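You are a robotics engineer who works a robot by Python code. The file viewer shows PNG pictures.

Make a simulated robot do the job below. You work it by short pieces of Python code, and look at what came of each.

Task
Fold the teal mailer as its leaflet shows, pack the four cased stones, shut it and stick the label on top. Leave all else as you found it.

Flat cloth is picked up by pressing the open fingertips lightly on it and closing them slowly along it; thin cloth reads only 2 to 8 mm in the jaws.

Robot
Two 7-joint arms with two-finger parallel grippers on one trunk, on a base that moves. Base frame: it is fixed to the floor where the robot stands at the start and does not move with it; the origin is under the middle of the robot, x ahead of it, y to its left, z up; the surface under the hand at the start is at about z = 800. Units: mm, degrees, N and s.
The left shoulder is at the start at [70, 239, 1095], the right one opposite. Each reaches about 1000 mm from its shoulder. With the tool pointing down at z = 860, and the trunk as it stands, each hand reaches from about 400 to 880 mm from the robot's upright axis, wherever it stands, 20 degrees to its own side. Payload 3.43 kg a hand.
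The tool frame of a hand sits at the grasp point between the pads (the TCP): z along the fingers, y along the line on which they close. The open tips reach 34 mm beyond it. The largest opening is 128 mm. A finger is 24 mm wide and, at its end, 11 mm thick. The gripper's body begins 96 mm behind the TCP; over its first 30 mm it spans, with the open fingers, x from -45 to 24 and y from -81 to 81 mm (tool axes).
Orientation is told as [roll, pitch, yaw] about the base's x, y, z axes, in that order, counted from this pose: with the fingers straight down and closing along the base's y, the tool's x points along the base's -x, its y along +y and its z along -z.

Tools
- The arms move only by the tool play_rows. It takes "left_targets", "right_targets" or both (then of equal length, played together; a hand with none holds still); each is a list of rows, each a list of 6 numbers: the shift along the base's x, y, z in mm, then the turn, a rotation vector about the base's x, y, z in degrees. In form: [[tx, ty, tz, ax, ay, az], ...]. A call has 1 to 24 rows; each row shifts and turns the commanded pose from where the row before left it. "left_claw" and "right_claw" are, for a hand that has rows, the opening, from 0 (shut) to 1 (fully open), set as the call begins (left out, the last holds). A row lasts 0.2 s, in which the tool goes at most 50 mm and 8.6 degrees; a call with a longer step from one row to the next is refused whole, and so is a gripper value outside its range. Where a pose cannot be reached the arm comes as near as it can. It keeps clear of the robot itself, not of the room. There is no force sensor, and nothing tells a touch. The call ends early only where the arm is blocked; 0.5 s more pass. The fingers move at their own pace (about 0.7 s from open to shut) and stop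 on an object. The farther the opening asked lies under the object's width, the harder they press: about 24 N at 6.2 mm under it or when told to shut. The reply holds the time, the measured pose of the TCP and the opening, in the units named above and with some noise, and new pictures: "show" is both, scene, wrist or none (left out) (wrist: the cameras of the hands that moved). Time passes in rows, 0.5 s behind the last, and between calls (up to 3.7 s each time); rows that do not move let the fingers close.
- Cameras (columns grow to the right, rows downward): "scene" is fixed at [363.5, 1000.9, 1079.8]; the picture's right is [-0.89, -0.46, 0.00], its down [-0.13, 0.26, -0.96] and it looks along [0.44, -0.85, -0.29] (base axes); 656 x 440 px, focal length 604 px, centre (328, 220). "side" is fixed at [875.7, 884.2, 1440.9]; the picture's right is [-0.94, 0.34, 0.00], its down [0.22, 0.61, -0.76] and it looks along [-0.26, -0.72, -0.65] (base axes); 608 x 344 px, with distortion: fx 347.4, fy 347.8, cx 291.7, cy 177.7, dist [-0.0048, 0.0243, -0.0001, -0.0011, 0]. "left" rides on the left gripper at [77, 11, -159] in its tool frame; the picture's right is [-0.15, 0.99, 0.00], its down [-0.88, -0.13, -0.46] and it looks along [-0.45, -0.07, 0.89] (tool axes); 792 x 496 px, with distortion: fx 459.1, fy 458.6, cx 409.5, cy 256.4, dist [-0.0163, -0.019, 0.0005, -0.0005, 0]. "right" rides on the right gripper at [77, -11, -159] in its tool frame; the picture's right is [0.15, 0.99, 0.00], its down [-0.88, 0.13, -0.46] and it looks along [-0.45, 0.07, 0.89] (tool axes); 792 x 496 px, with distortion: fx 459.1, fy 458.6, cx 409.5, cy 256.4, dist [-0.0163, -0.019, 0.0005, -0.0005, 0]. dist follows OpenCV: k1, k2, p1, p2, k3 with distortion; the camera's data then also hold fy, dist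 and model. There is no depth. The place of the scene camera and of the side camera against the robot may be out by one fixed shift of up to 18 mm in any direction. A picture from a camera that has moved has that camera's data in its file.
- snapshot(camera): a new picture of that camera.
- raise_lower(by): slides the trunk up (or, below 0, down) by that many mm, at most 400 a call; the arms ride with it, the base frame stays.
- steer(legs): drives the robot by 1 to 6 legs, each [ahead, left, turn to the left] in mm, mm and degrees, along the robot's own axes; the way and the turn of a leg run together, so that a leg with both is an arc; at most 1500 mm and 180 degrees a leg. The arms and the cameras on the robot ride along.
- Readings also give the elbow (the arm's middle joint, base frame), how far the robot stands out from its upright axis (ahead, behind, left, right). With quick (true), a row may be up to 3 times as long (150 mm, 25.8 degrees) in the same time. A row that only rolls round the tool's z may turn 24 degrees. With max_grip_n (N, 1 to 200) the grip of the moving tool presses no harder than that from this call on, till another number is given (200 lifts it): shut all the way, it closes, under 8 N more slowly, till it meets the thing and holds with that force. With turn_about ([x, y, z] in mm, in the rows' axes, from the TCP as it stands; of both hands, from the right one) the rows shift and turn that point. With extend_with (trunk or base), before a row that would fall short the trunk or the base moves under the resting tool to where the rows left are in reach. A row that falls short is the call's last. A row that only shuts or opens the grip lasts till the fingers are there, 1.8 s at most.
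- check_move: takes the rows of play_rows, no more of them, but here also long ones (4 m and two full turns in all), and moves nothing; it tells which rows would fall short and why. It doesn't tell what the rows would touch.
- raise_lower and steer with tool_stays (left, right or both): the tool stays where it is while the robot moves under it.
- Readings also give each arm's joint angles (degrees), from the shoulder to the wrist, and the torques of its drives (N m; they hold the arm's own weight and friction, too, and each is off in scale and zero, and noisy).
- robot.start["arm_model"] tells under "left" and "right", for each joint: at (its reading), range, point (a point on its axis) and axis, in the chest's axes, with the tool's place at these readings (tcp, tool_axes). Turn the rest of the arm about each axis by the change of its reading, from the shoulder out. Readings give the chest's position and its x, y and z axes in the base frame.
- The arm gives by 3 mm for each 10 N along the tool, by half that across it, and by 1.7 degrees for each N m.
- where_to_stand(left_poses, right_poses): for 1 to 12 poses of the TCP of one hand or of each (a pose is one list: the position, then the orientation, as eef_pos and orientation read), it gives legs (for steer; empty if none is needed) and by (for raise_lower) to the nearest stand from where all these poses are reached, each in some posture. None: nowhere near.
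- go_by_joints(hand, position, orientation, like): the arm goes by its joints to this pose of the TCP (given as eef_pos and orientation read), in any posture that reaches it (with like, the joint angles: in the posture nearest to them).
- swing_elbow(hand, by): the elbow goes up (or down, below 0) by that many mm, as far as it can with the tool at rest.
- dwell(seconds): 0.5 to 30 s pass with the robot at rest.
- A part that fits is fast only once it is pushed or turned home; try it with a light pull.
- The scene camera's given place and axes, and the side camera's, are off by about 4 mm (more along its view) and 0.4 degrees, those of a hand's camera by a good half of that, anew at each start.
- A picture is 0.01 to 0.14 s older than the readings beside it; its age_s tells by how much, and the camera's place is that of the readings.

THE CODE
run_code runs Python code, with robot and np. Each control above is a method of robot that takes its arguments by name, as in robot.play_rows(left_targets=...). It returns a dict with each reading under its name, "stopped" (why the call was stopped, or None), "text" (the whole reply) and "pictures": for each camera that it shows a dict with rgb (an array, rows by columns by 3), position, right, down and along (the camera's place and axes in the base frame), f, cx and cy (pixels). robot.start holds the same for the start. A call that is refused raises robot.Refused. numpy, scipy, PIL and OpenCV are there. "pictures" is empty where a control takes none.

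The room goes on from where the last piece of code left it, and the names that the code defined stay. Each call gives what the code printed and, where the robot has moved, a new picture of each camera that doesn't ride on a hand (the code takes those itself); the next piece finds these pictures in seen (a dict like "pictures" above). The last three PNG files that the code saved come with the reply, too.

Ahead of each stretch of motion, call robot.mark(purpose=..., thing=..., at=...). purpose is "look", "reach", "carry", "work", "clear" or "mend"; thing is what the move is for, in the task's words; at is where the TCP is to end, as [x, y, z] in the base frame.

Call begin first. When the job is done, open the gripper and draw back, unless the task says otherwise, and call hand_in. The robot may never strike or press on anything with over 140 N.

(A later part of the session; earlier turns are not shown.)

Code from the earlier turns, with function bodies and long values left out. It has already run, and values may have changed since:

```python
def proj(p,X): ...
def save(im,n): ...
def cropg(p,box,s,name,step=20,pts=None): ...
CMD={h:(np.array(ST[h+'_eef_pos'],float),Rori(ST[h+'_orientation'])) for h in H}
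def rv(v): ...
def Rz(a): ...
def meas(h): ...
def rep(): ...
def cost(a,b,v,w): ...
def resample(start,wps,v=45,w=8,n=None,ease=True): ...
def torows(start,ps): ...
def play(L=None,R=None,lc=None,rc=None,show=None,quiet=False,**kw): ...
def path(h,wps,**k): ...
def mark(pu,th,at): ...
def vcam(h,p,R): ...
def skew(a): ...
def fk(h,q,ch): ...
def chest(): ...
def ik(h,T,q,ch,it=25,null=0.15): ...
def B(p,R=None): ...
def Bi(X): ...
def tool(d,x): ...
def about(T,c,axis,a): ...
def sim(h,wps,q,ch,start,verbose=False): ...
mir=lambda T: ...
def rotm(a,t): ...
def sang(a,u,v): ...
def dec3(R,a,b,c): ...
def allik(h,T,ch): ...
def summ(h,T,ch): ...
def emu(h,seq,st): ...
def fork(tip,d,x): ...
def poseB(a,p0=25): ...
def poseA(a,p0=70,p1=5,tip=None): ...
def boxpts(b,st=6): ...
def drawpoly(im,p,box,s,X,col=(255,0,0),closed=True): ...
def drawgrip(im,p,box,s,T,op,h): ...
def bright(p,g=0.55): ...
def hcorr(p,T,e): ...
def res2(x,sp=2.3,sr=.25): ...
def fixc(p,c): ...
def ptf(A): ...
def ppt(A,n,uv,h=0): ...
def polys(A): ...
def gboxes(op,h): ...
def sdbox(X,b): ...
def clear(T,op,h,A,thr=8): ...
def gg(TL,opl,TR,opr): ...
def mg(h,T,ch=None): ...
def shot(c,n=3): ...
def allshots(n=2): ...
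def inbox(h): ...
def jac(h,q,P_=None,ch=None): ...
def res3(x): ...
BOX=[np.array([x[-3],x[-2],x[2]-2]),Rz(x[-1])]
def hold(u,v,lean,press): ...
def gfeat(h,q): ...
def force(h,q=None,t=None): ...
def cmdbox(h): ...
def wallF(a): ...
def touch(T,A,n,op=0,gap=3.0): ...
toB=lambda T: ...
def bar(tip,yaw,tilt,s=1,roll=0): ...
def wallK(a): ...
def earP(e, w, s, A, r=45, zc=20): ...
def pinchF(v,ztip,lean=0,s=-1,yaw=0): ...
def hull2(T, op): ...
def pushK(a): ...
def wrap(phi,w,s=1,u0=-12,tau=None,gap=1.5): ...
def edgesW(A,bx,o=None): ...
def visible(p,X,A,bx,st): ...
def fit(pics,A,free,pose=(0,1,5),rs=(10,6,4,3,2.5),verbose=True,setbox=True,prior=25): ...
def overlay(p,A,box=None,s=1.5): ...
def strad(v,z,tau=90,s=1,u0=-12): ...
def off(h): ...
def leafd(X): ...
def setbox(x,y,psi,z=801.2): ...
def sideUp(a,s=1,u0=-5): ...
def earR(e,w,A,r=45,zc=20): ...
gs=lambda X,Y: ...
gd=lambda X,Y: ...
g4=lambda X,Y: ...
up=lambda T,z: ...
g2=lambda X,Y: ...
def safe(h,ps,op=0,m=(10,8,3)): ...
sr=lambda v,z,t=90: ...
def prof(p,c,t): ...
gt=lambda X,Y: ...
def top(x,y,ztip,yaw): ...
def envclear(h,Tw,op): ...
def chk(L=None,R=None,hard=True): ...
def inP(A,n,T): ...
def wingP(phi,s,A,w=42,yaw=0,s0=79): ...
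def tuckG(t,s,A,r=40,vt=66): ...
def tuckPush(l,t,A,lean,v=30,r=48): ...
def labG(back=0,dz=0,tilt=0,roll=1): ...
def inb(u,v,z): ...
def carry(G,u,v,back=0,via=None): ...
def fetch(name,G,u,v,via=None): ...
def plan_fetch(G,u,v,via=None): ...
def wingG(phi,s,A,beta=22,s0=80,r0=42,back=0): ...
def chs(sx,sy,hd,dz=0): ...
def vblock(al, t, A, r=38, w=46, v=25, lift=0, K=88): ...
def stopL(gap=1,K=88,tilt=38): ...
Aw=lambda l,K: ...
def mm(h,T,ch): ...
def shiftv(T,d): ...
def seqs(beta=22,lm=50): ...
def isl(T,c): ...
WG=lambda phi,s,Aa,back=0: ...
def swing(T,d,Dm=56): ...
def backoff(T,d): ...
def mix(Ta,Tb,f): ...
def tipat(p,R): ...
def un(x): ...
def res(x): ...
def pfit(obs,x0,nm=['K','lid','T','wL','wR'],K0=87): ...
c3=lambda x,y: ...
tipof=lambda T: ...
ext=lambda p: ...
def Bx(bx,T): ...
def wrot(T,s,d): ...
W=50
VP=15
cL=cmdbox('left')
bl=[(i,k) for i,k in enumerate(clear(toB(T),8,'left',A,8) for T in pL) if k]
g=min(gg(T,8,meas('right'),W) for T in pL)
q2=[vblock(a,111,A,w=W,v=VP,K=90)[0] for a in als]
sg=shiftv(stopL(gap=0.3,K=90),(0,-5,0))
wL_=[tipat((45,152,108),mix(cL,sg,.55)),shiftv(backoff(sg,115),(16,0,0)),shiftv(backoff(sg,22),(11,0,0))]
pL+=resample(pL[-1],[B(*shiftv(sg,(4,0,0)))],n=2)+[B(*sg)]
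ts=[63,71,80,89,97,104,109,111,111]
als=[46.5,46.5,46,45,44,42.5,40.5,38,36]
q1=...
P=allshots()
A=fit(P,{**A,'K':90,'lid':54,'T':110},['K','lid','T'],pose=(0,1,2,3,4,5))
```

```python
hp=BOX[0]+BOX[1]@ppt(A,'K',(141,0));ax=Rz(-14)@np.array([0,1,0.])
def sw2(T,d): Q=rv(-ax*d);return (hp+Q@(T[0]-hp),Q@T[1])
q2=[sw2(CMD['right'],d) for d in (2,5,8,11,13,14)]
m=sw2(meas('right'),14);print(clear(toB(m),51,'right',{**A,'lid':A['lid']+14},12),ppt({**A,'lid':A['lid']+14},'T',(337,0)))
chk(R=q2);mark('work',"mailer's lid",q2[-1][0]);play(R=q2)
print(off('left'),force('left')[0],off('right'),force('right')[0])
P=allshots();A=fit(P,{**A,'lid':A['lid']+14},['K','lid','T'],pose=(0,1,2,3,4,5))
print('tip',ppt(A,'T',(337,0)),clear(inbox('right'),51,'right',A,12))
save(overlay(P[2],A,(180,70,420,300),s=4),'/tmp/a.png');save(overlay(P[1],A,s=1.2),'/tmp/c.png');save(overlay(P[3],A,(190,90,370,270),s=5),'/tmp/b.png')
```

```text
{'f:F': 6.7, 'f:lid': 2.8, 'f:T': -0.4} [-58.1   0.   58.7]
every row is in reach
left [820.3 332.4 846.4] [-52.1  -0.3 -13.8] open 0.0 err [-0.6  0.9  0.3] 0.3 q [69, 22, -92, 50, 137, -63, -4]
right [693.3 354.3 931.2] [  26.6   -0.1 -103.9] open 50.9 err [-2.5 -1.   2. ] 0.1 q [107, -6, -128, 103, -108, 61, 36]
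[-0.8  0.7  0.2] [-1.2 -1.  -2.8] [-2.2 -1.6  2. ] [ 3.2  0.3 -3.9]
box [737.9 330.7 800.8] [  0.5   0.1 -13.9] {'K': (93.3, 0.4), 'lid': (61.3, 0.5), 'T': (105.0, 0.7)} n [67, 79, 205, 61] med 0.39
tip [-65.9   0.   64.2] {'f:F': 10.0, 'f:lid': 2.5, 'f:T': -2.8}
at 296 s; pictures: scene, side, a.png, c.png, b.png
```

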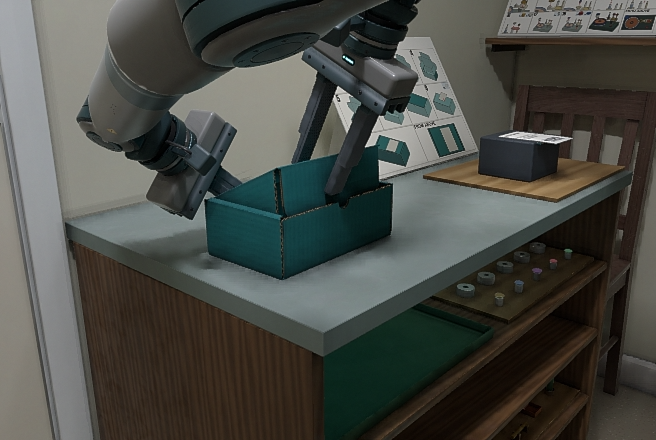

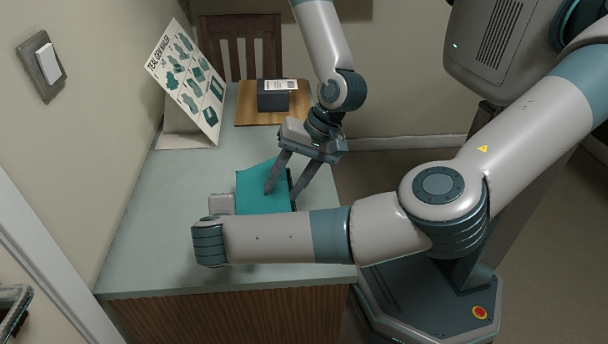

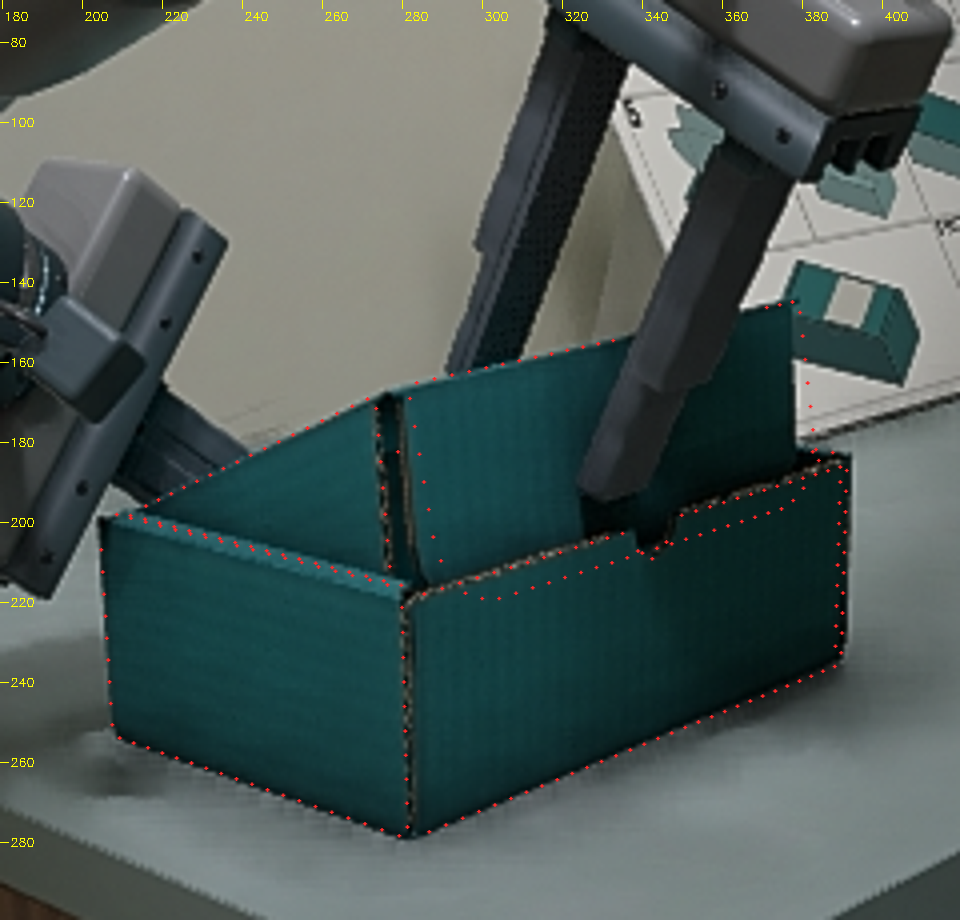

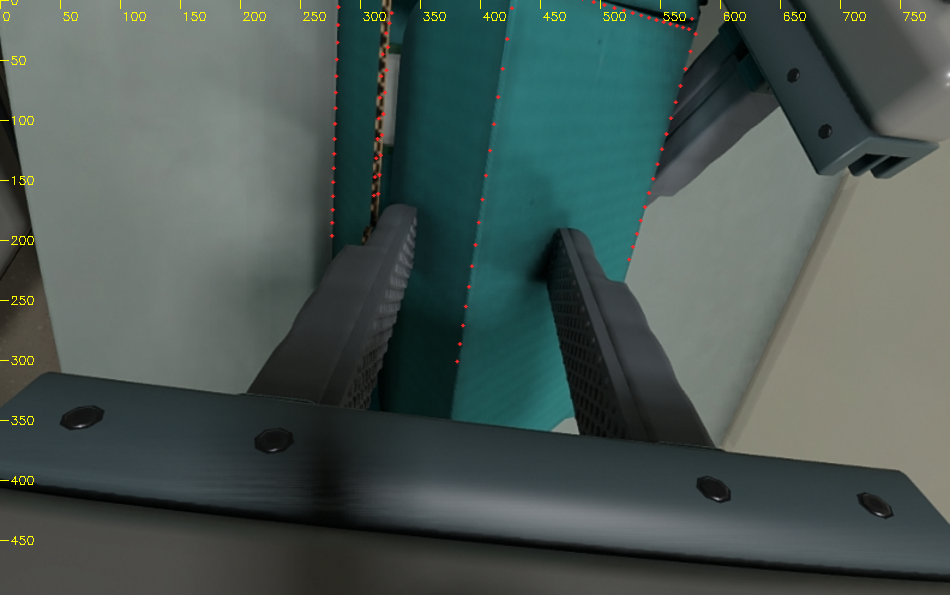

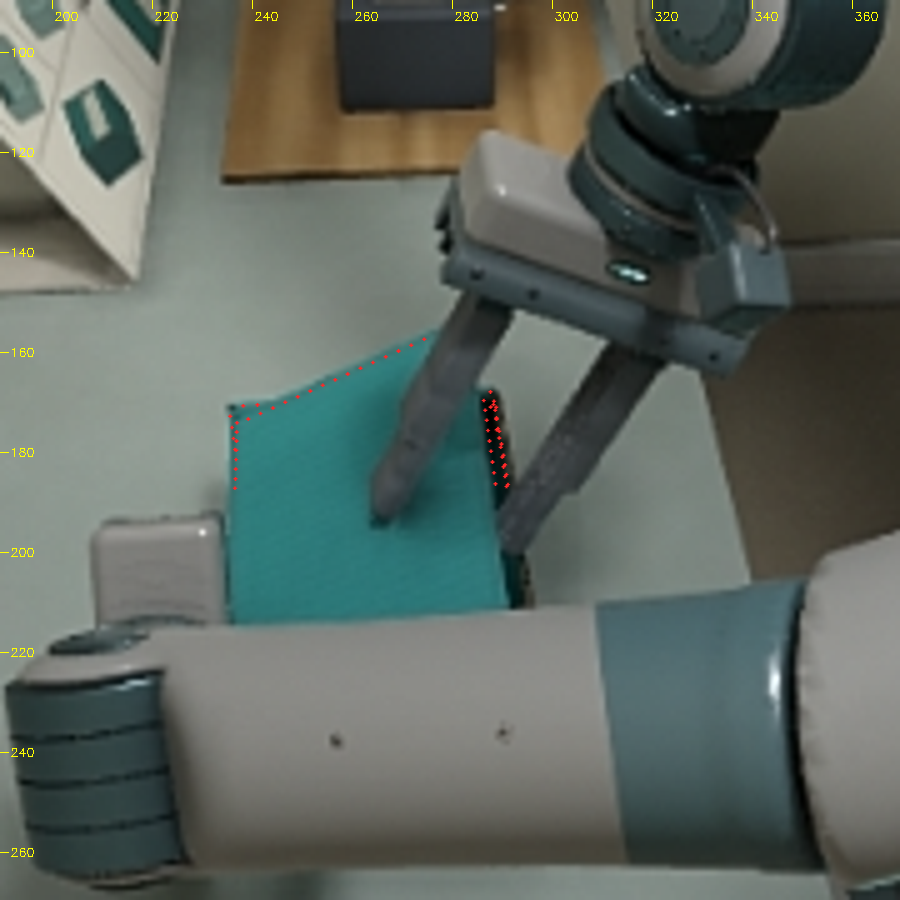

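```python
BOX[0]=np.array([737.3,330.2,801.2]);BOX[1]=Rz(-13.9);A['T']=110;A['K']=92;A['lid']=63.5
T1=sw2(CMD['right'],2.5);Tb=toB(T1);yv=Tb[1][:,1]*np.sign(Tb[1][0,1]);pf=tipof(Tb)-yv*25
Q=rv(np.array([0,1.,0])*2.2);Tb=(pf+Q@(Tb[0]-pf),Q@Tb[1]);yv=Tb[1][:,1]*np.sign(Tb[1][0,1]);P1=tipof(Tb)+yv*25
hb=ppt(A,'K',(141,0));tau0=np.degrees(np.arcsin(Tb[1][0,2]));print('P1',P1,'pf',pf,'hinge',hb,'tau',tau0,'s',np.hypot(*(P1-hb)[[0,2]]),'al',np.degrees(np.arctan2(P1[2]-hb[2]-1.5,hb[0]-P1[0])))
s1=np.hypot(*(P1-hb)[[0,2]]);W2=60
def pressP(a,tau,w=W2):
    a_,t_=np.radians([a,tau]);p=hb+s1*np.array([-np.cos(a_),0,np.sin(a_)])+1.5*np.array([np.sin(a_),0,np.cos(a_)]);p[1]=P1[1]
    return fork(p-w/2*np.array([np.cos(t_),0,np.sin(t_)]),(np.sin(t_),0,-np.cos(t_)),(0,1,0))
seq=[(20.5,21),(17,14),(13,8),(9,4),(5,1.5),(1.5,0),(-1.5,0),(-3.5,0),(-4.3,0)]
q3=[pressP(a,t) for a,t in seq]
for (a,t),T in zip(seq,q3): print(a,tipof(T).round(1),clear(T,W2,'right',{**A,'lid':88-a,'T':np.interp(a,[0,22],[90,104])},8),gg(meas('left'),0,B(*T),W2))
chk(R=[B(*Tb)]+[B(*T) for T in q3])
```

```text
P1 [ -9.3  14.4 103.9] pf [-53.9  14.4  81.2] hinge [64.4  0.  75. ] tau 26.913923226130784 s 79.22976081681391 al 20.39740746879159
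20.5 [-37.3  14.4  93.4] {'f:lid': 1.7, 'f:T': 4.3} 70
17 [-40.   14.4  92.3] {'f:lid': 1.7, 'f:T': 7.3} 67
13 [-42.2  14.4  90.1] {'f:lid': 1.7} 64
9 [-43.5  14.4  86.7] {'f:lid': 1.7} 56
5 [-44.4  14.4  82.6] {'f:lid': 1.7} 48
1.5 [-44.7  14.4  78.5] {'f:lid': 1.6} 43
-1.5 [-44.8  14.4  74.4] {'f:F': 7.9, 'f:lid': 1.3} 40
-3.5 [-44.8  14.4  71.6] {'f:F': 7.8, 'f:lid': 0.9} 38
-4.3 [-44.7  14.4  70.5] {'f:F': 7.7, 'f:lid': 0.8} 37
every row is in reach
at 296 s; pictures: scene, side
```

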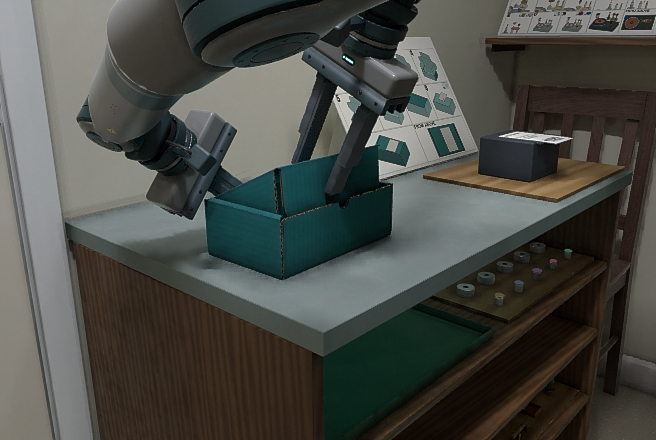

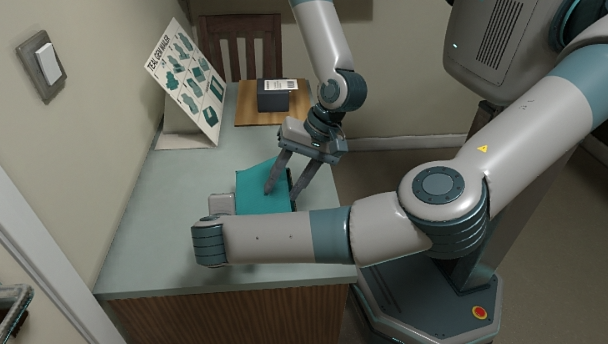

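```python
mark('work',"mailer's lid",B(*q3[-1])[0]);play(R=[B(*Tb)],quiet=True)
play(R=[B(*T) for T in q3],rc=W2)
print(off('left'),force('left')[0],off('right'),force('right')[0])
P=allshots();A=fit(P,{**A,'K':90,'lid':91,'T':89},['K','lid'],pose=(0,1,5))
save(overlay(P[2],A,(180,100,420,300),s=4),'/tmp/a.png');save(P[1]['rgb'],'/tmp/c.png');save(P[0]['rgb'],'/tmp/b.png')
```

```text
left [820.8 331.6 848.3] [-51.9  -0.2 -13.8] open 0.0 err [-0.1  0.1  2.2] 0.2 q [70, 22, -92, 51, 137, -62, -4]
right [695.3 353.3 915.1] [   1.1    0.  -103.9] open 60.0 err [-2.1 -1.7  9.4] 1.1 q [99, 1, -119, 87, -79, 62, 1]
[-0.1  0.1  2.2] [-0.4 -1.1 -2.6] [-1.6 -2.1  9.4] [  1.9   1.9 -19.2]
box [735.2 332.1 801.2] [  0.    0.  -13.4] {'K': (91.4, 0.3), 'lid': (84.7, 0.3)} n [56, 81, 240, 44] med 0.37
at 298 s; pictures: scene, side, a.png, c.png, b.png
```

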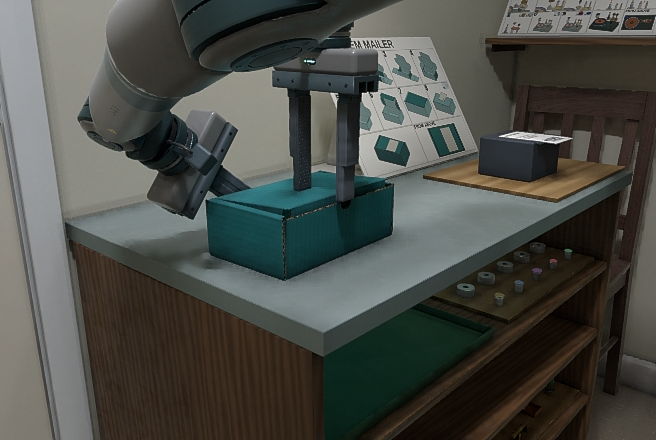

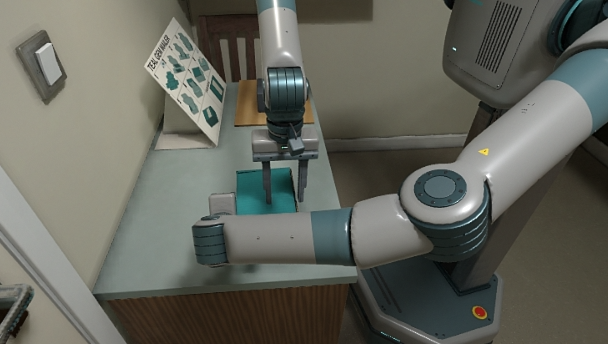

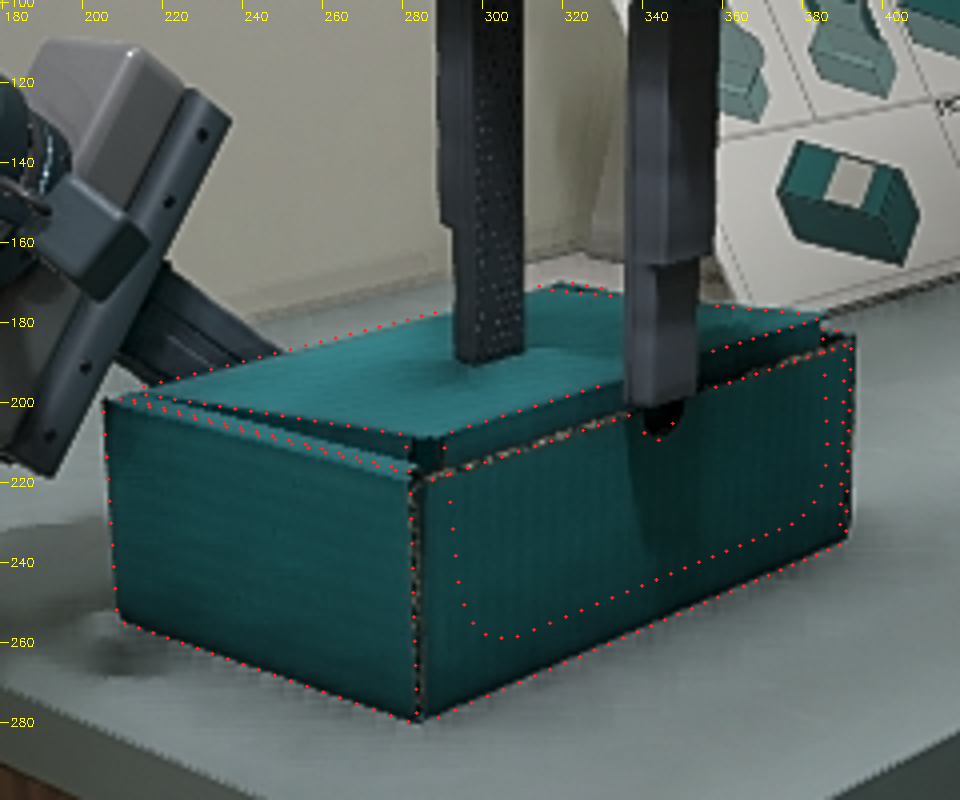

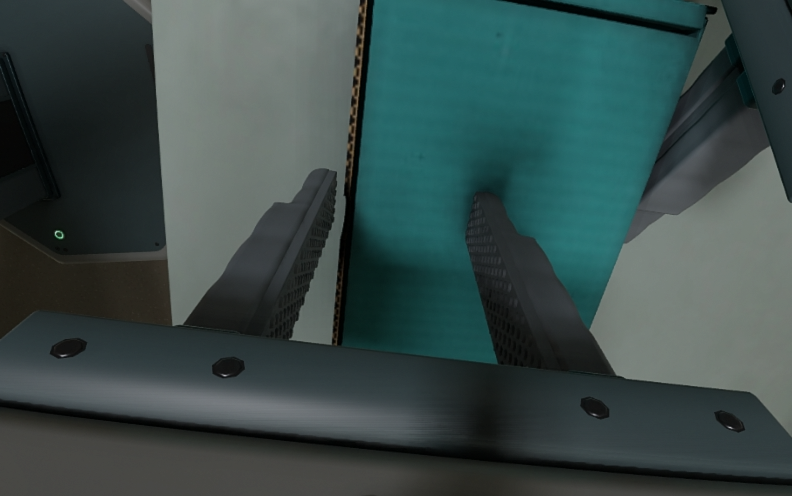

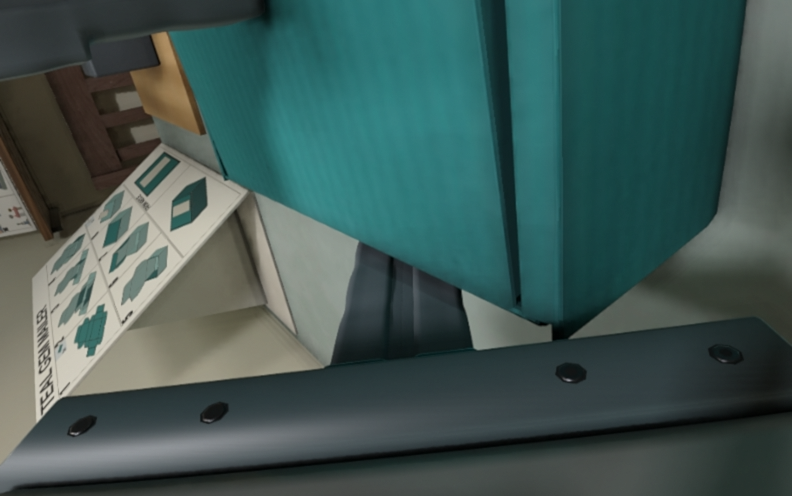

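```python
A_press=dict(A)
c=CMD['right'];p=[(c[0]+[0,0,d],c[1]) for d in (6,12,19,26)]
mark('mend',"mailer's lid",p[-1][0]);play(R=p)
print(off('right'),force('right')[0],tipof(inbox('right')))
P=allshots();A=fit(P,A,['K','lid'],pose=(0,1,5));print(180-A['K']-A['lid'],ppt(A,'T',(337,0)))
save(overlay(P[2],A,(180,100,420,300),s=4),'/tmp/a.png');save(P[1]['rgb'],'/tmp/c.png');save(P[0]['rgb'],'/tmp/b.png')
```

```text
left [821.3 332.9 846.7] [-52.   -0.1 -13.7] open 0.0 err [0.4 1.4 0.6] 0.1 q [70, 22, -92, 52, 137, -62, -4]
right [694.8 352.6 931.3] [   0.2   -0.2 -103.9] open 60.4 err [-2.6 -2.4 -0.4] 0.3 q [101, 2, -119, 87, -77, 63, 0]
[-2.  -2.9 -0.4] [ 0.  -1.2  1. ] [-43.9  10.5  96.1]
box [735.1 331.4 801.2] [  0.    0.  -13.7] {'K': (91.3, 0.3), 'lid': (84.7, 0.4)} n [73, 84, 247, 54] med 0.41
4.010616863778964 [-69.2   0.   17.3]
at 300 s; pictures: scene, side, a.png, c.png, b.png
```

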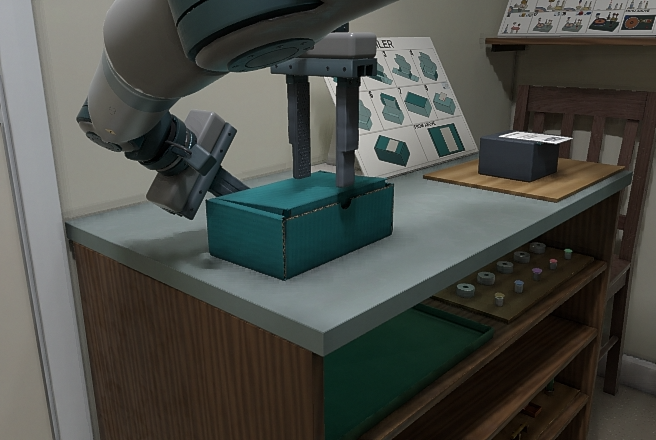

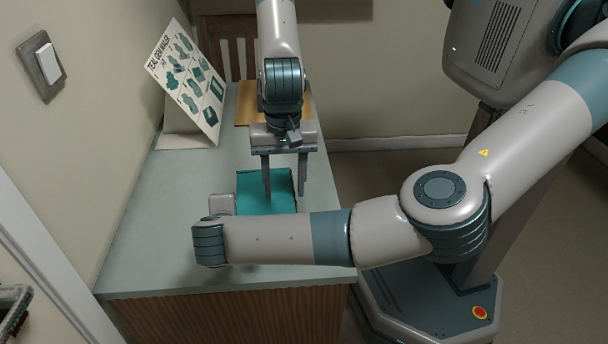

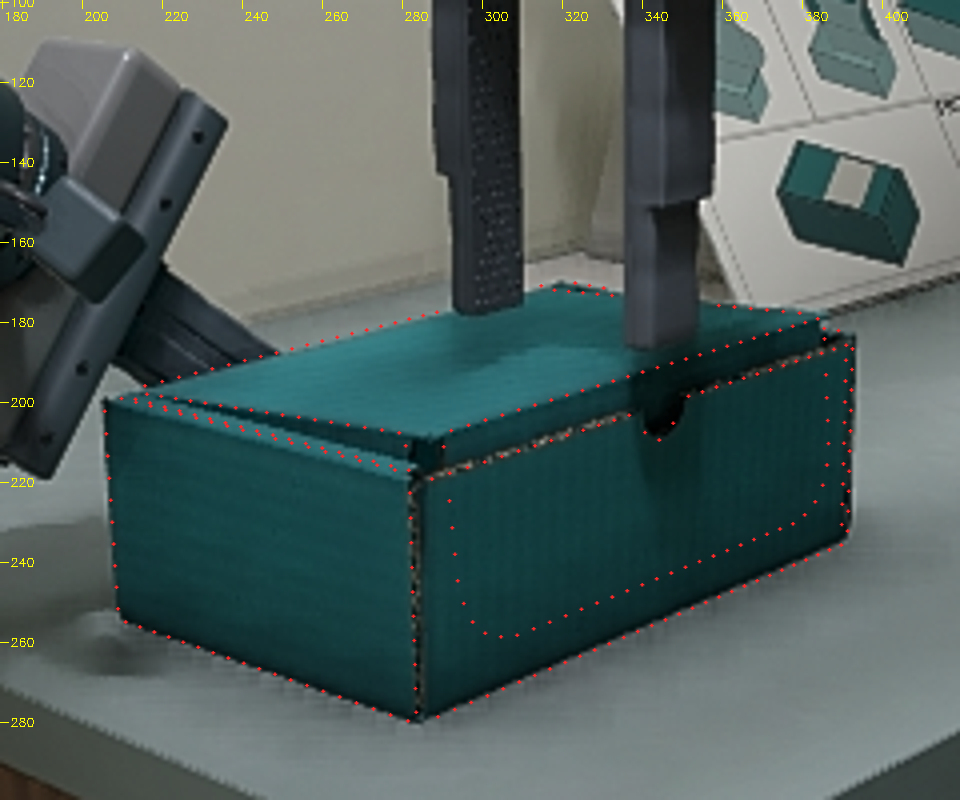

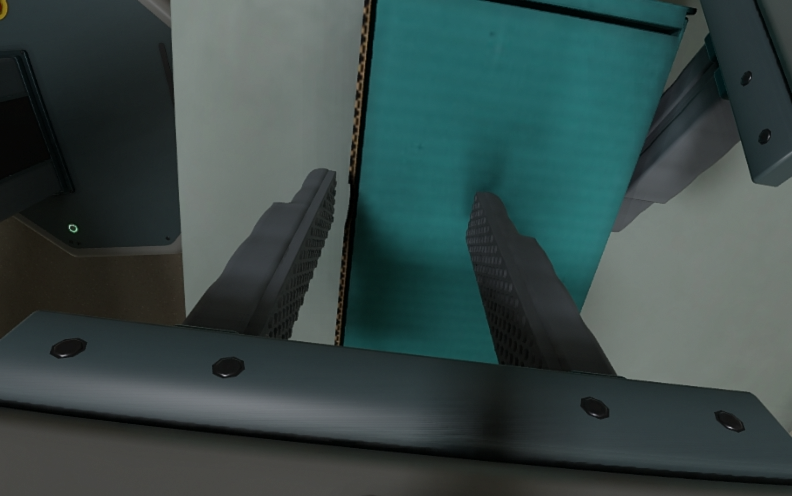

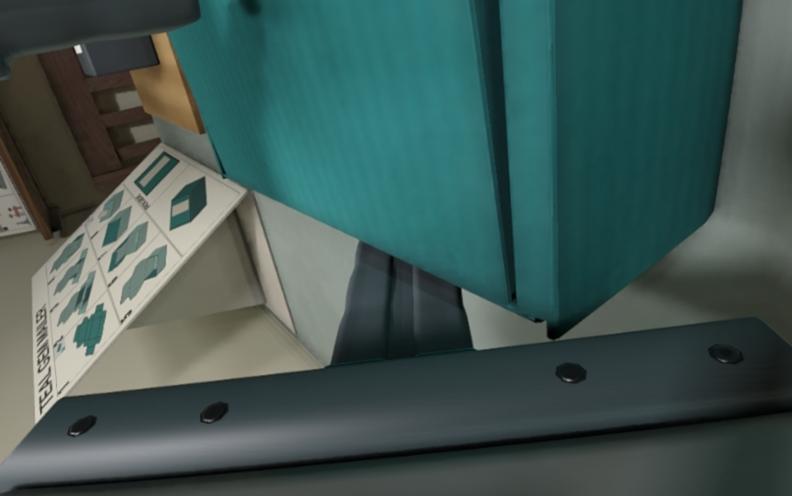

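```python
A['T']=94
def notchP(u,v,z,lean=30,yaw=-10,w=60,one=True):
    a=np.radians(lean);R=Rz(yaw)@tool((np.sin(a),0,-np.cos(a)),(-1,0,0))
    loc=np.array([-12,(w/2+5.5) if one else 0,34.]);return (np.array([u,v,z],float)-R@loc,R)
T=notchP(-65,0,71);print(T[1].round(2),[ (T[0]+T[1]@np.array([x,y,34.])).round(1).tolist() for x in(-12,12) for y in (35.5,-35.5)])
sg2=bar((81,-22,59),0,38,1)
print(clear(sg2,0,'left',A),clear(T,60,'right',A),gg(B(*sg2),0,B(*T),60))
def tiltT(T,th,fw=0):
    p=np.array([68.5,0,-1.]);Q=rv(np.array([0,th,0.]));return (p+Q@(T[0]-p)-[fw,0,0],Q@T[1])
TF=notchP(-66,-18,61,yaw=0,one=False)
for th,fw in ((0,0),(20,15),(38,30),(38,0),(45,35)):
    l,r=tiltT(sg2,th,fw),tiltT(TF,th,fw);print(th,fw,mg('left',l),mg('right',r),envclear('left',B(*l),0),envclear('right',B(*r),60),gg(B(*l),0,B(*r),60))
print(summ('left',B(*tiltT(sg2,38,30)),chest()))
print(robot.check_move(left_targets=torows(CMD['left'],[B(*x) for x in (sg2,sg2,tiltT(sg2,20,15),tiltT(sg2,40,30))]),right_targets=torows(CMD['right'],[B(*x) for x in (T,TF,tiltT(TF,20,15),tiltT(TF,40,30))]))['text'])
```

```text
[[-0.8  0.2  0.5]
 [ 0.1  1.  -0.1]
 [-0.5  0.  -0.9]] [[-65.0, 0.0, 71.0], [-77.3, -69.9, 71.0], [-85.5, 3.6, 59.0], [-97.8, -66.3, 59.0]]
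{'f:K': 3.1, 'f:lid': 3.6} {'f:F': 2.9, 'f:lid': 7.1, 'f:T': 2.4} 116
0 0 (12, 44) (25, 25) (302, 479, 52) (337, 410, 50) 120
20 15 None (31, 31) (299, 480, 40) (338, 425, 100) 120
38 30 None (32, 32) (297, 481, 26) (333, 440, 132) 120
38 0 None (31, 31) (294, 486, 26) (315, 441, 132) 120
45 35 None (30, 30) (296, 481, 19) (318, 442, 139) 120
out
left hand would fall short: row 4 (row 4: the arm is stretched; short by 20.0 mm and 20.0 degrees; no clear posture reaches the last pose from here; it does with the base 100.0 mm ahead and 0.0 to the left and the trunk moved by -150.0; it does with the tool turned by [10.0, -22.0, 18.0] degrees about the base axes; with extend_with the robot looks for a place from which the rows are in reach)
at 300 s; pictures: scene, side
```

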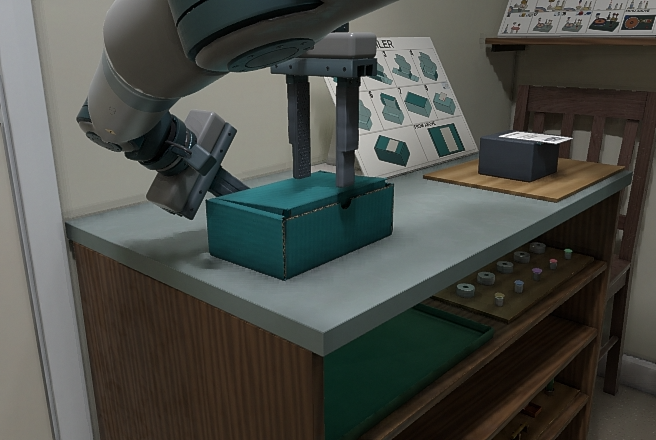

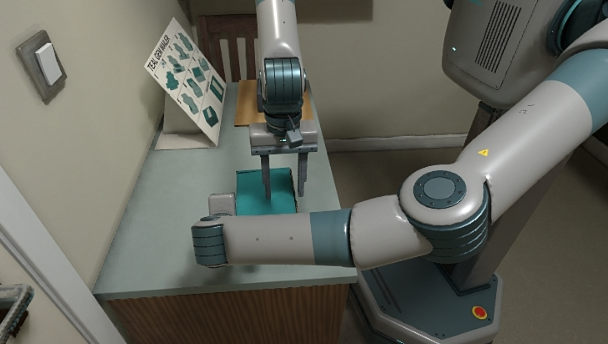

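```python
cR=cmdbox('right');cL=cmdbox('left')
pre=notchP(-79,2,71.5)
pR=path('right',[B(*tipat(tipof(pre)+(-4,12,36),mix(cR,pre,.7))),B(*shiftv(pre,(-3,0,8))),B(*pre)],v=40,w=8.3)
pL=path('left',[B(*shiftv(cL,(2,-4,14))),B(*shiftv(sg2,(3,0,0))),B(*sg2)],n=len(pR)//2)
br=[(i,k) for i,k in enumerate(clear(toB(T),60,'right',A,7) for T in pR) if k];bl=[(i,k) for i,k in enumerate(clear(toB(T),0,'left',A,2) for T in pL) if k];print(len(pR),br,bl)
def arcT(T,p,th):
    o=np.array([68.5,0,-1.]);Q=rv(np.array([0,th,0.]));p=np.array(p,float);return (T[0]+(o+Q@(p-o))-p,T[1])
print(robot.check_move(left_targets=torows(CMD['left'],[B(*x) for x in (sg2,sg2,arcT(sg2,(68.5,0,76),20),shiftv(arcT(sg2,(68.5,0,76),42),(8,0,0)))]),right_targets=torows(CMD['right'],[B(*x) for x in (T,TF,arcT(TF,(-68.5,0,61),20),arcT(TF,(-68.5,0,61),42))]))['text'],mg('left',shiftv(arcT(sg2,(68.5,0,76),42),(8,0,0))))
assert not br and not bl
chk(L=pL,R=pR);mark('mend',"mailer's lid",B(*notchP(-65,0,71))[0]);play(L=pL,R=pR)
print(off('left'),off('right'))
P=allshots();A=fit(P,A,['K','lid'],pose=(0,1,5))
m=inbox('right');print(m[0]+m[1]@np.array([-12,35.5,34]),inbox('left')[0])
save(overlay(P[2],A,(180,100,420,300),s=4),'/tmp/a.png');save(overlay(P[1],A,s=1.2),'/tmp/c.png')
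```

```text
12 [] []
every row is in reach None
every row is in reach
left [816.2 317.2 882.6] [-52.   -0.1 -13.7] open 0.0 err [1.3 0.3 1.5] 0.1 q [72, 24, -92, 58, 136, -60, 2]
right [619.5 329.7 895.1] [ -0.4 -30.1 -23.7] open 60.4 err [ 0.  -0.8 -1. ] 0.4 q [103, -8, -128, 114, -114, 73, -32]
[1.2 0.6 1.5] [ 0.2 -0.8 -1. ]
box [736.7 329.9 801.2] [  0.    0.  -13.5] {'K': (94.9, 0.3), 'lid': (84.5, 0.4)} n [61, 85, 215, 52] med 0.37
[-80.6   2.3  70.3] [80.2  6.2 81.4]
at 303 s; pictures: scene, side, a.png, c.png
```

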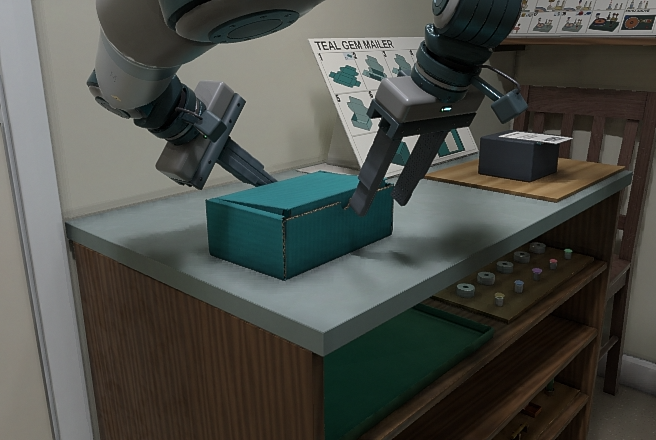

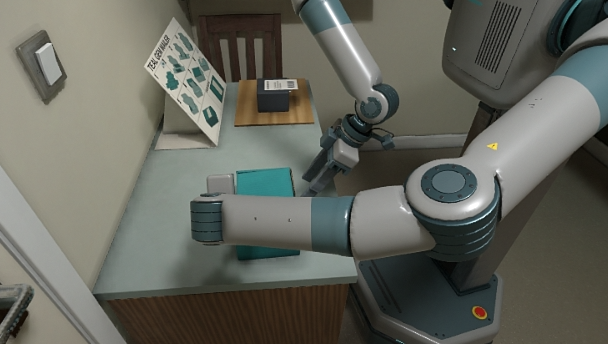

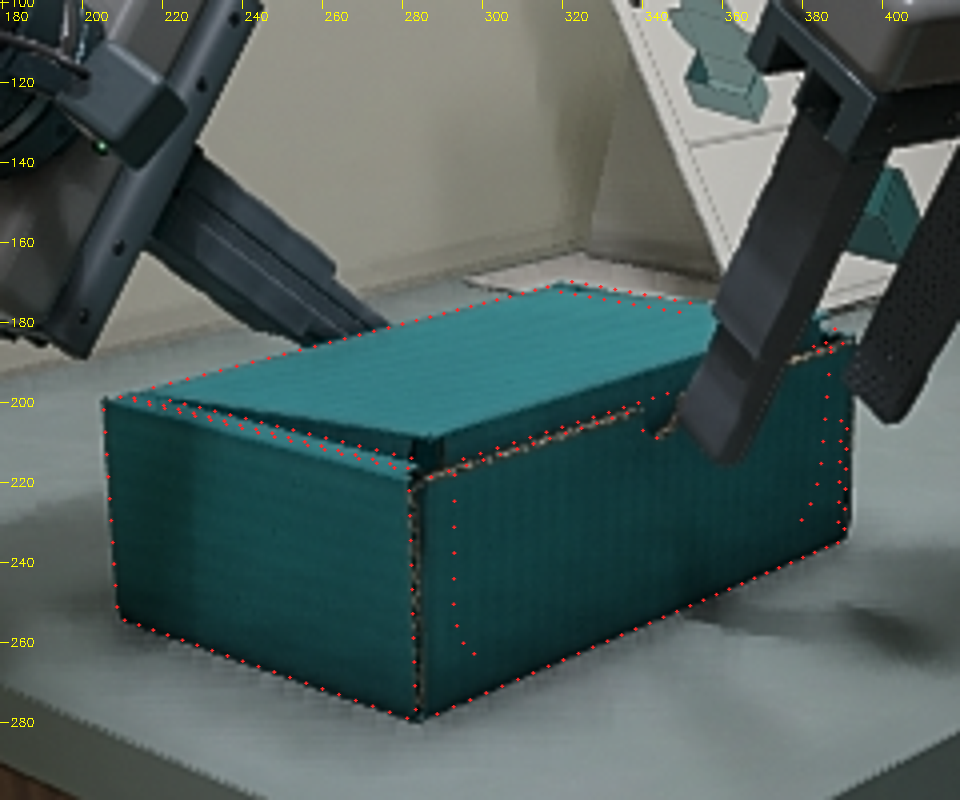

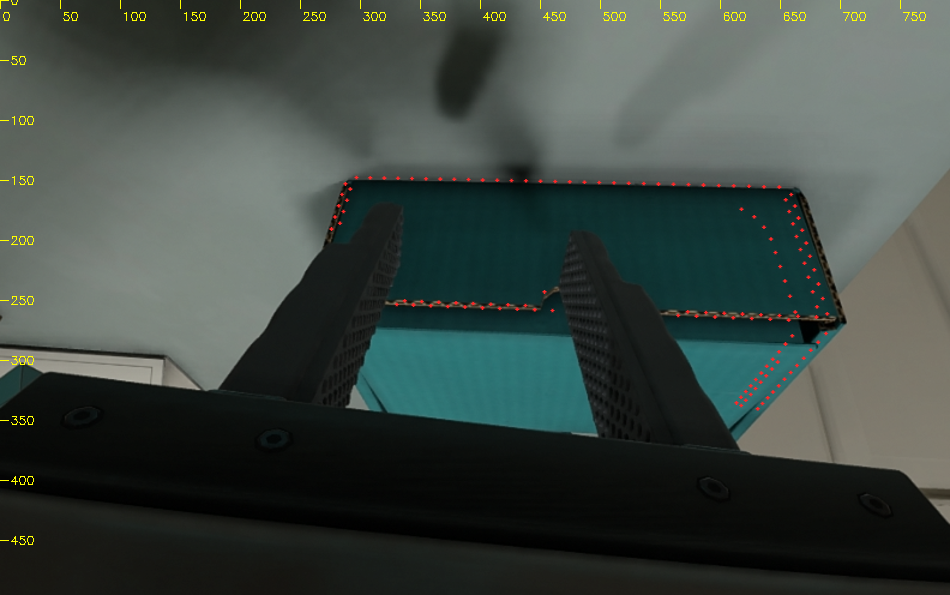

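```python
BOX[0]=np.array([735.3,331.4,801.2]);BOX[1]=Rz(-13.7);A['K']=91.3;A['lid']=84.7
save(cropg(P[1],(260,130,730,330),2.5,None),'/tmp/c.png')
pts=np.array([[-68.5,v,z] for v,z in ((-11,73.2),(11,73.2),(0,62),(-109.5,75),(109.5,75),(109.5,-0.5),(-109.5,-0.5))]+[[-64.8,98,85.5],[-64.8,-98,85.5]])@BOX[1].T+BOX[0]
print(proj(P[1],pts).round(1).tolist());print(proj(P[2],pts).round(1).tolist())
m=meas('right');ft=np.array([m[0]+m[1]@np.array([x,y,34]) for x in(-12,12) for y in (30,41)]);print(proj(P[1],ft).round(1).tolist(),proj(P[2],ft).round(1).tolist(),[Bi(x).round(1).tolist() for x in ft])
save(cropg(P[2],(320,170,410,240),10,None,pts=np.r_[pts[:3],ft]),'/tmp/a.png');save(cropg(P[1],(420,160,560,290),7,None,pts=np.r_[pts[:3],ft]),'/tmp/b.png')
```

```text
[[447.4, 252.1], [492.7, 253.9], [470.1, 234.4], [251.7, 247.1], [702.3, 265.7], [666.1, 151.8], [285.1, 142.2], [679.4, 287.9], [271.0, 269.7]]
[[349.6, 199.0], [338.5, 202.6], [344.1, 209.4], [394.3, 183.3], [282.2, 219.3], [284.0, 281.8], [392.9, 235.3], [286.8, 207.4], [387.4, 177.0]]
[[462.0, 234.3], [484.7, 237.5], [472.9, 186.2], [496.8, 189.8]] [[353.5, 203.8], [346.8, 205.4], [364.7, 216.8], [358.0, 218.5]] [[-79.8, -4.5, 70.3], [-77.9, 6.3, 70.3], [-100.3, -0.9, 58.3], [-98.3, 9.9, 58.2]]
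at 303 s; pictures: c.png, a.png, b.png
```

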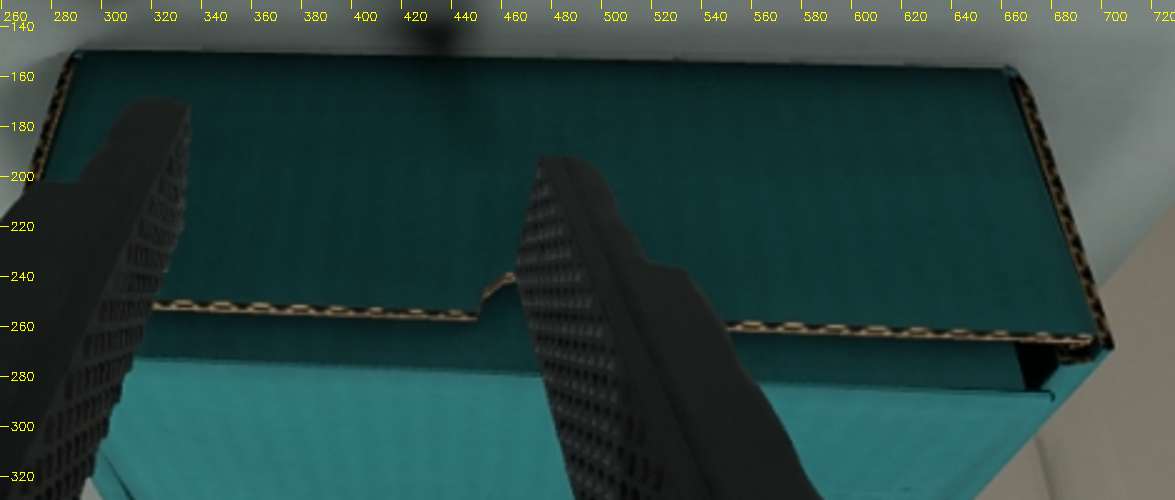

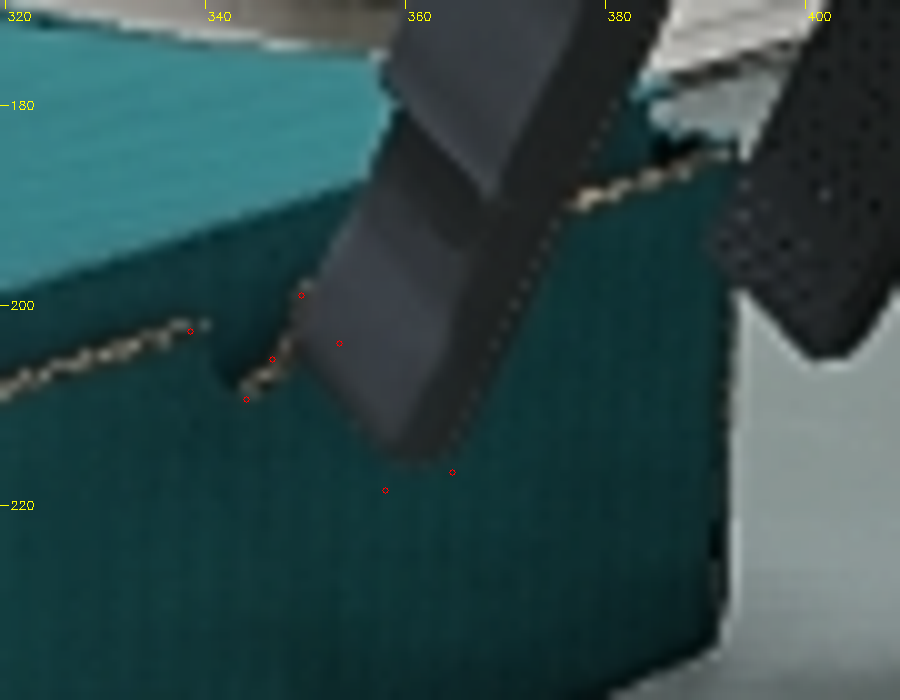

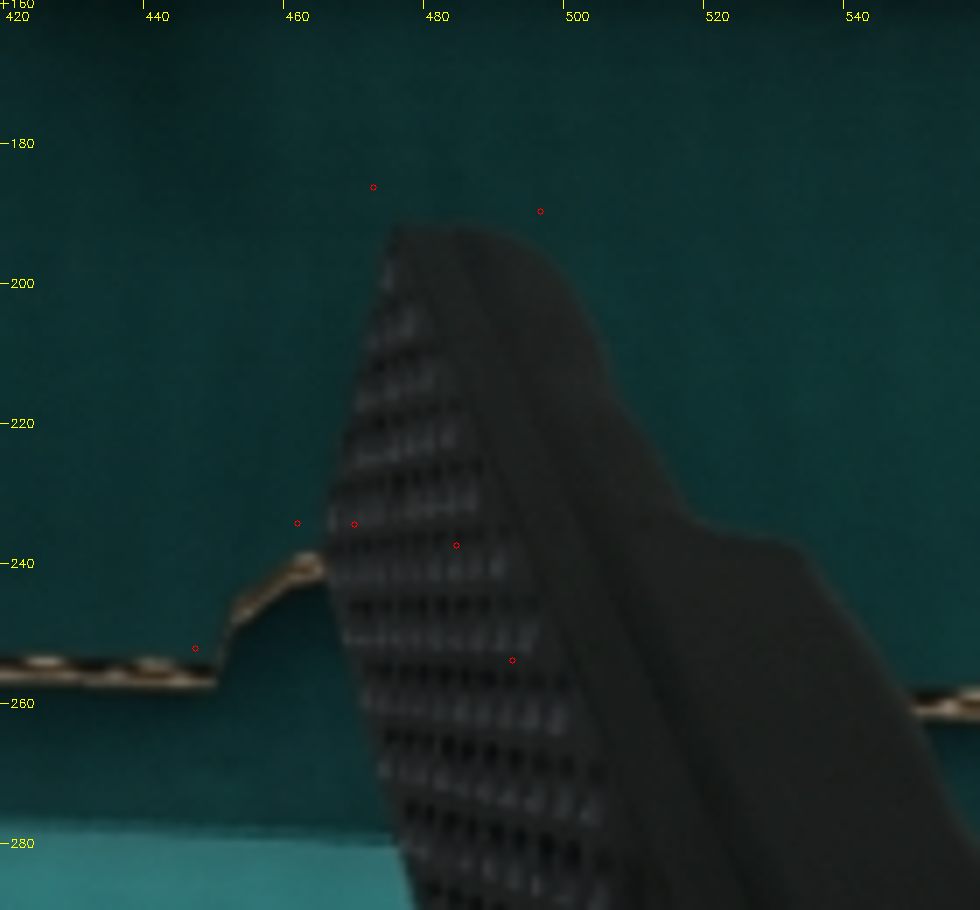

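```python
c=cmdbox('right');p=[B(*shiftv(c,d)) for d in ((8,0,0),(15,0,0),(21,0,0.3),(26,0,0.5),(28,0,1),(28,0,4),(28.3,0,7),(28.6,0,9))]
chk(R=p);mark('mend',"mailer's lid",p[-1][0]);play(R=p)
print(off('left'),force('left')[0],off('right'),force('right')[0])
P=allshots();A1=fit(P,{**A,'K':90,'lid':83,'T':97},['lid'],pose=(0,1,2,4,5),setbox=False)
save(cropg(P[2],(180,100,420,300),4,None),'/tmp/a.png');save(P[1]['rgb'],'/tmp/c.png')
```

```text
every row is in reach
left [820.4 315.5 882.4] [-51.9  -0.6 -13.3] open 0.0 err [ 5.5 -1.4  1.3] 0.7 q [73, 24, -92, 58, 136, -60, 2]
right [641.4 322.3 904.2] [ -0.4 -29.2 -22.9] open 60.2 err [-5.8 -1.5 -0.9] 1.1 q [104, -6, -128, 111, -112, 71, -37]
[ 5.7 -0.1  1.3] [-9.  -0.5 -1.5] [-5.3 -2.8 -0.9] [10.8 -1.9 -0.2]
box [737.1 332.7 802.6] [ -0.    1.6 -14.3] {'lid': (82.3, 0.2)} n [64, 87, 212, 42] med 0.39
at 305 s; pictures: scene, side, a.png, c.png
```

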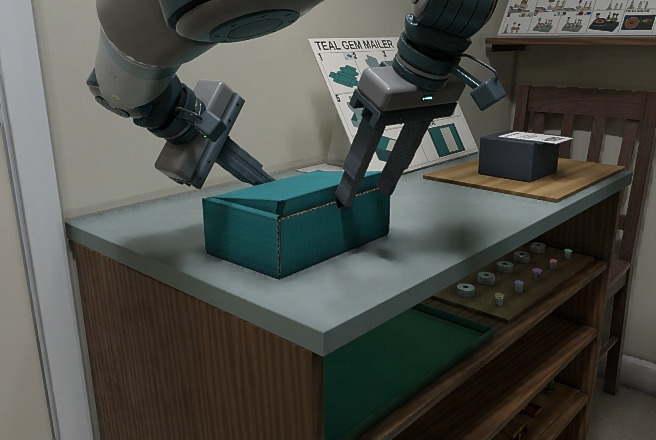

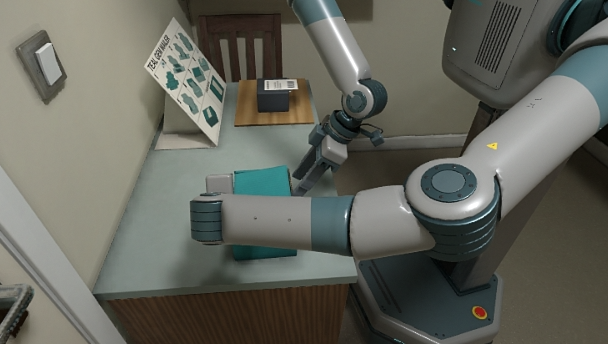

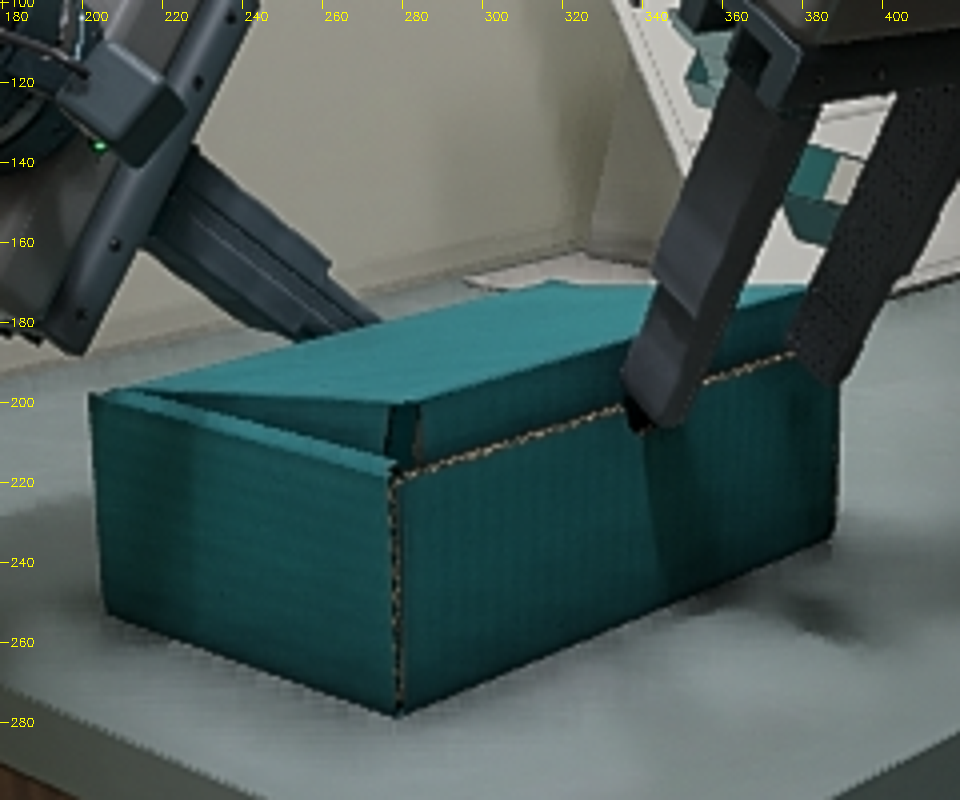

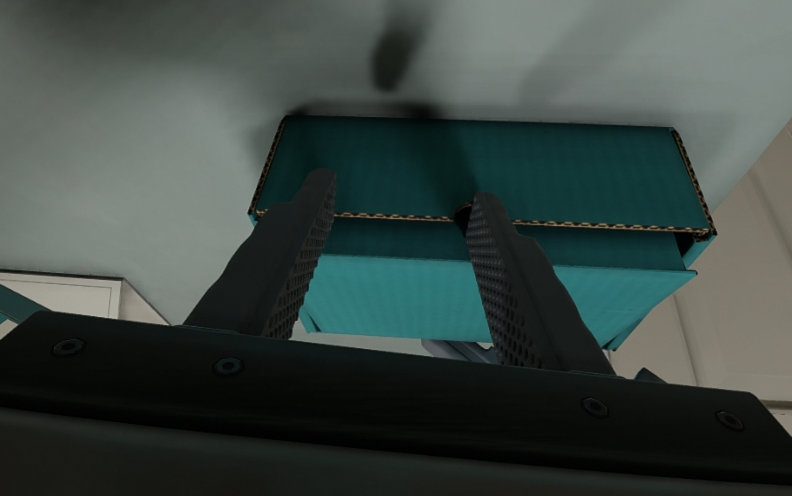

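```python
c=cmdbox('right');TF0=notchP(-76,0,59,yaw=0,one=False)
p=[B(*shiftv(c,d)) for d in ((-7,0,0),(-16,0,0),(-26,0,-1))]
p+=resample(p[-1],[B(*tipat(tipof(TF0)+(-3,-15,12),mix(c,TF0,.4))),B(*TF0)],n=4)
print([(i,k) for i,k in enumerate(clear(toB(T),60,'right',{**A,'lid':81},7) for T in p) if k])
chk(R=p);mark('mend','mailer',p[-1][0]);play(R=p)
P=allshots();A=fit(P,{**A,'K':91,'lid':81.5,'T':96},['lid'],pose=(0,1,5),rs=(7,5,4,3,2.5))
m=inbox('right');print([(m[0]+m[1]@np.array([-12,y,34])).round(1) for y in(35.5,-35.5)],inbox('left')[0],off('left'),off('right'))
save(overlay(P[2],A,(180,100,420,300),s=4),'/tmp/a.png');save(overlay(P[1],A,s=1.2),'/tmp/c.png')
```

```text
[(0, {'f:F': 2.0, 'f:lid': 1.0, 'f:T': -3.9}), (1, {'f:F': 6.3, 'f:T': 3.1})]
every row is in reach
left [816.7 318.4 882.7] [-52.   -0.2 -13.9] open 0.0 err [1.8 1.5 1.6] 0.3 q [72, 24, -92, 58, 136, -60, 2]
right [633.6 354.1 883.6] [ -0.2 -30.2 -13.7] open 60.2 err [-1.2 -1.8 -0. ] 0.3 q [100, -7, -127, 111, -120, 72, -41]
box [736.  332.1 801.2] [  0.    0.  -14.2] {'lid': (80.3, 0.2)} n [66, 71, 201, 43] med 0.58
[array([-77.4,  31.9,  58.9]), array([-77. , -39.1,  59.2])] [81.6  6.5 81.5] [1.4 1.9 1.6] [-0.8 -2.  -0. ]
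at 306 s; pictures: scene, side, a.png, c.png
```

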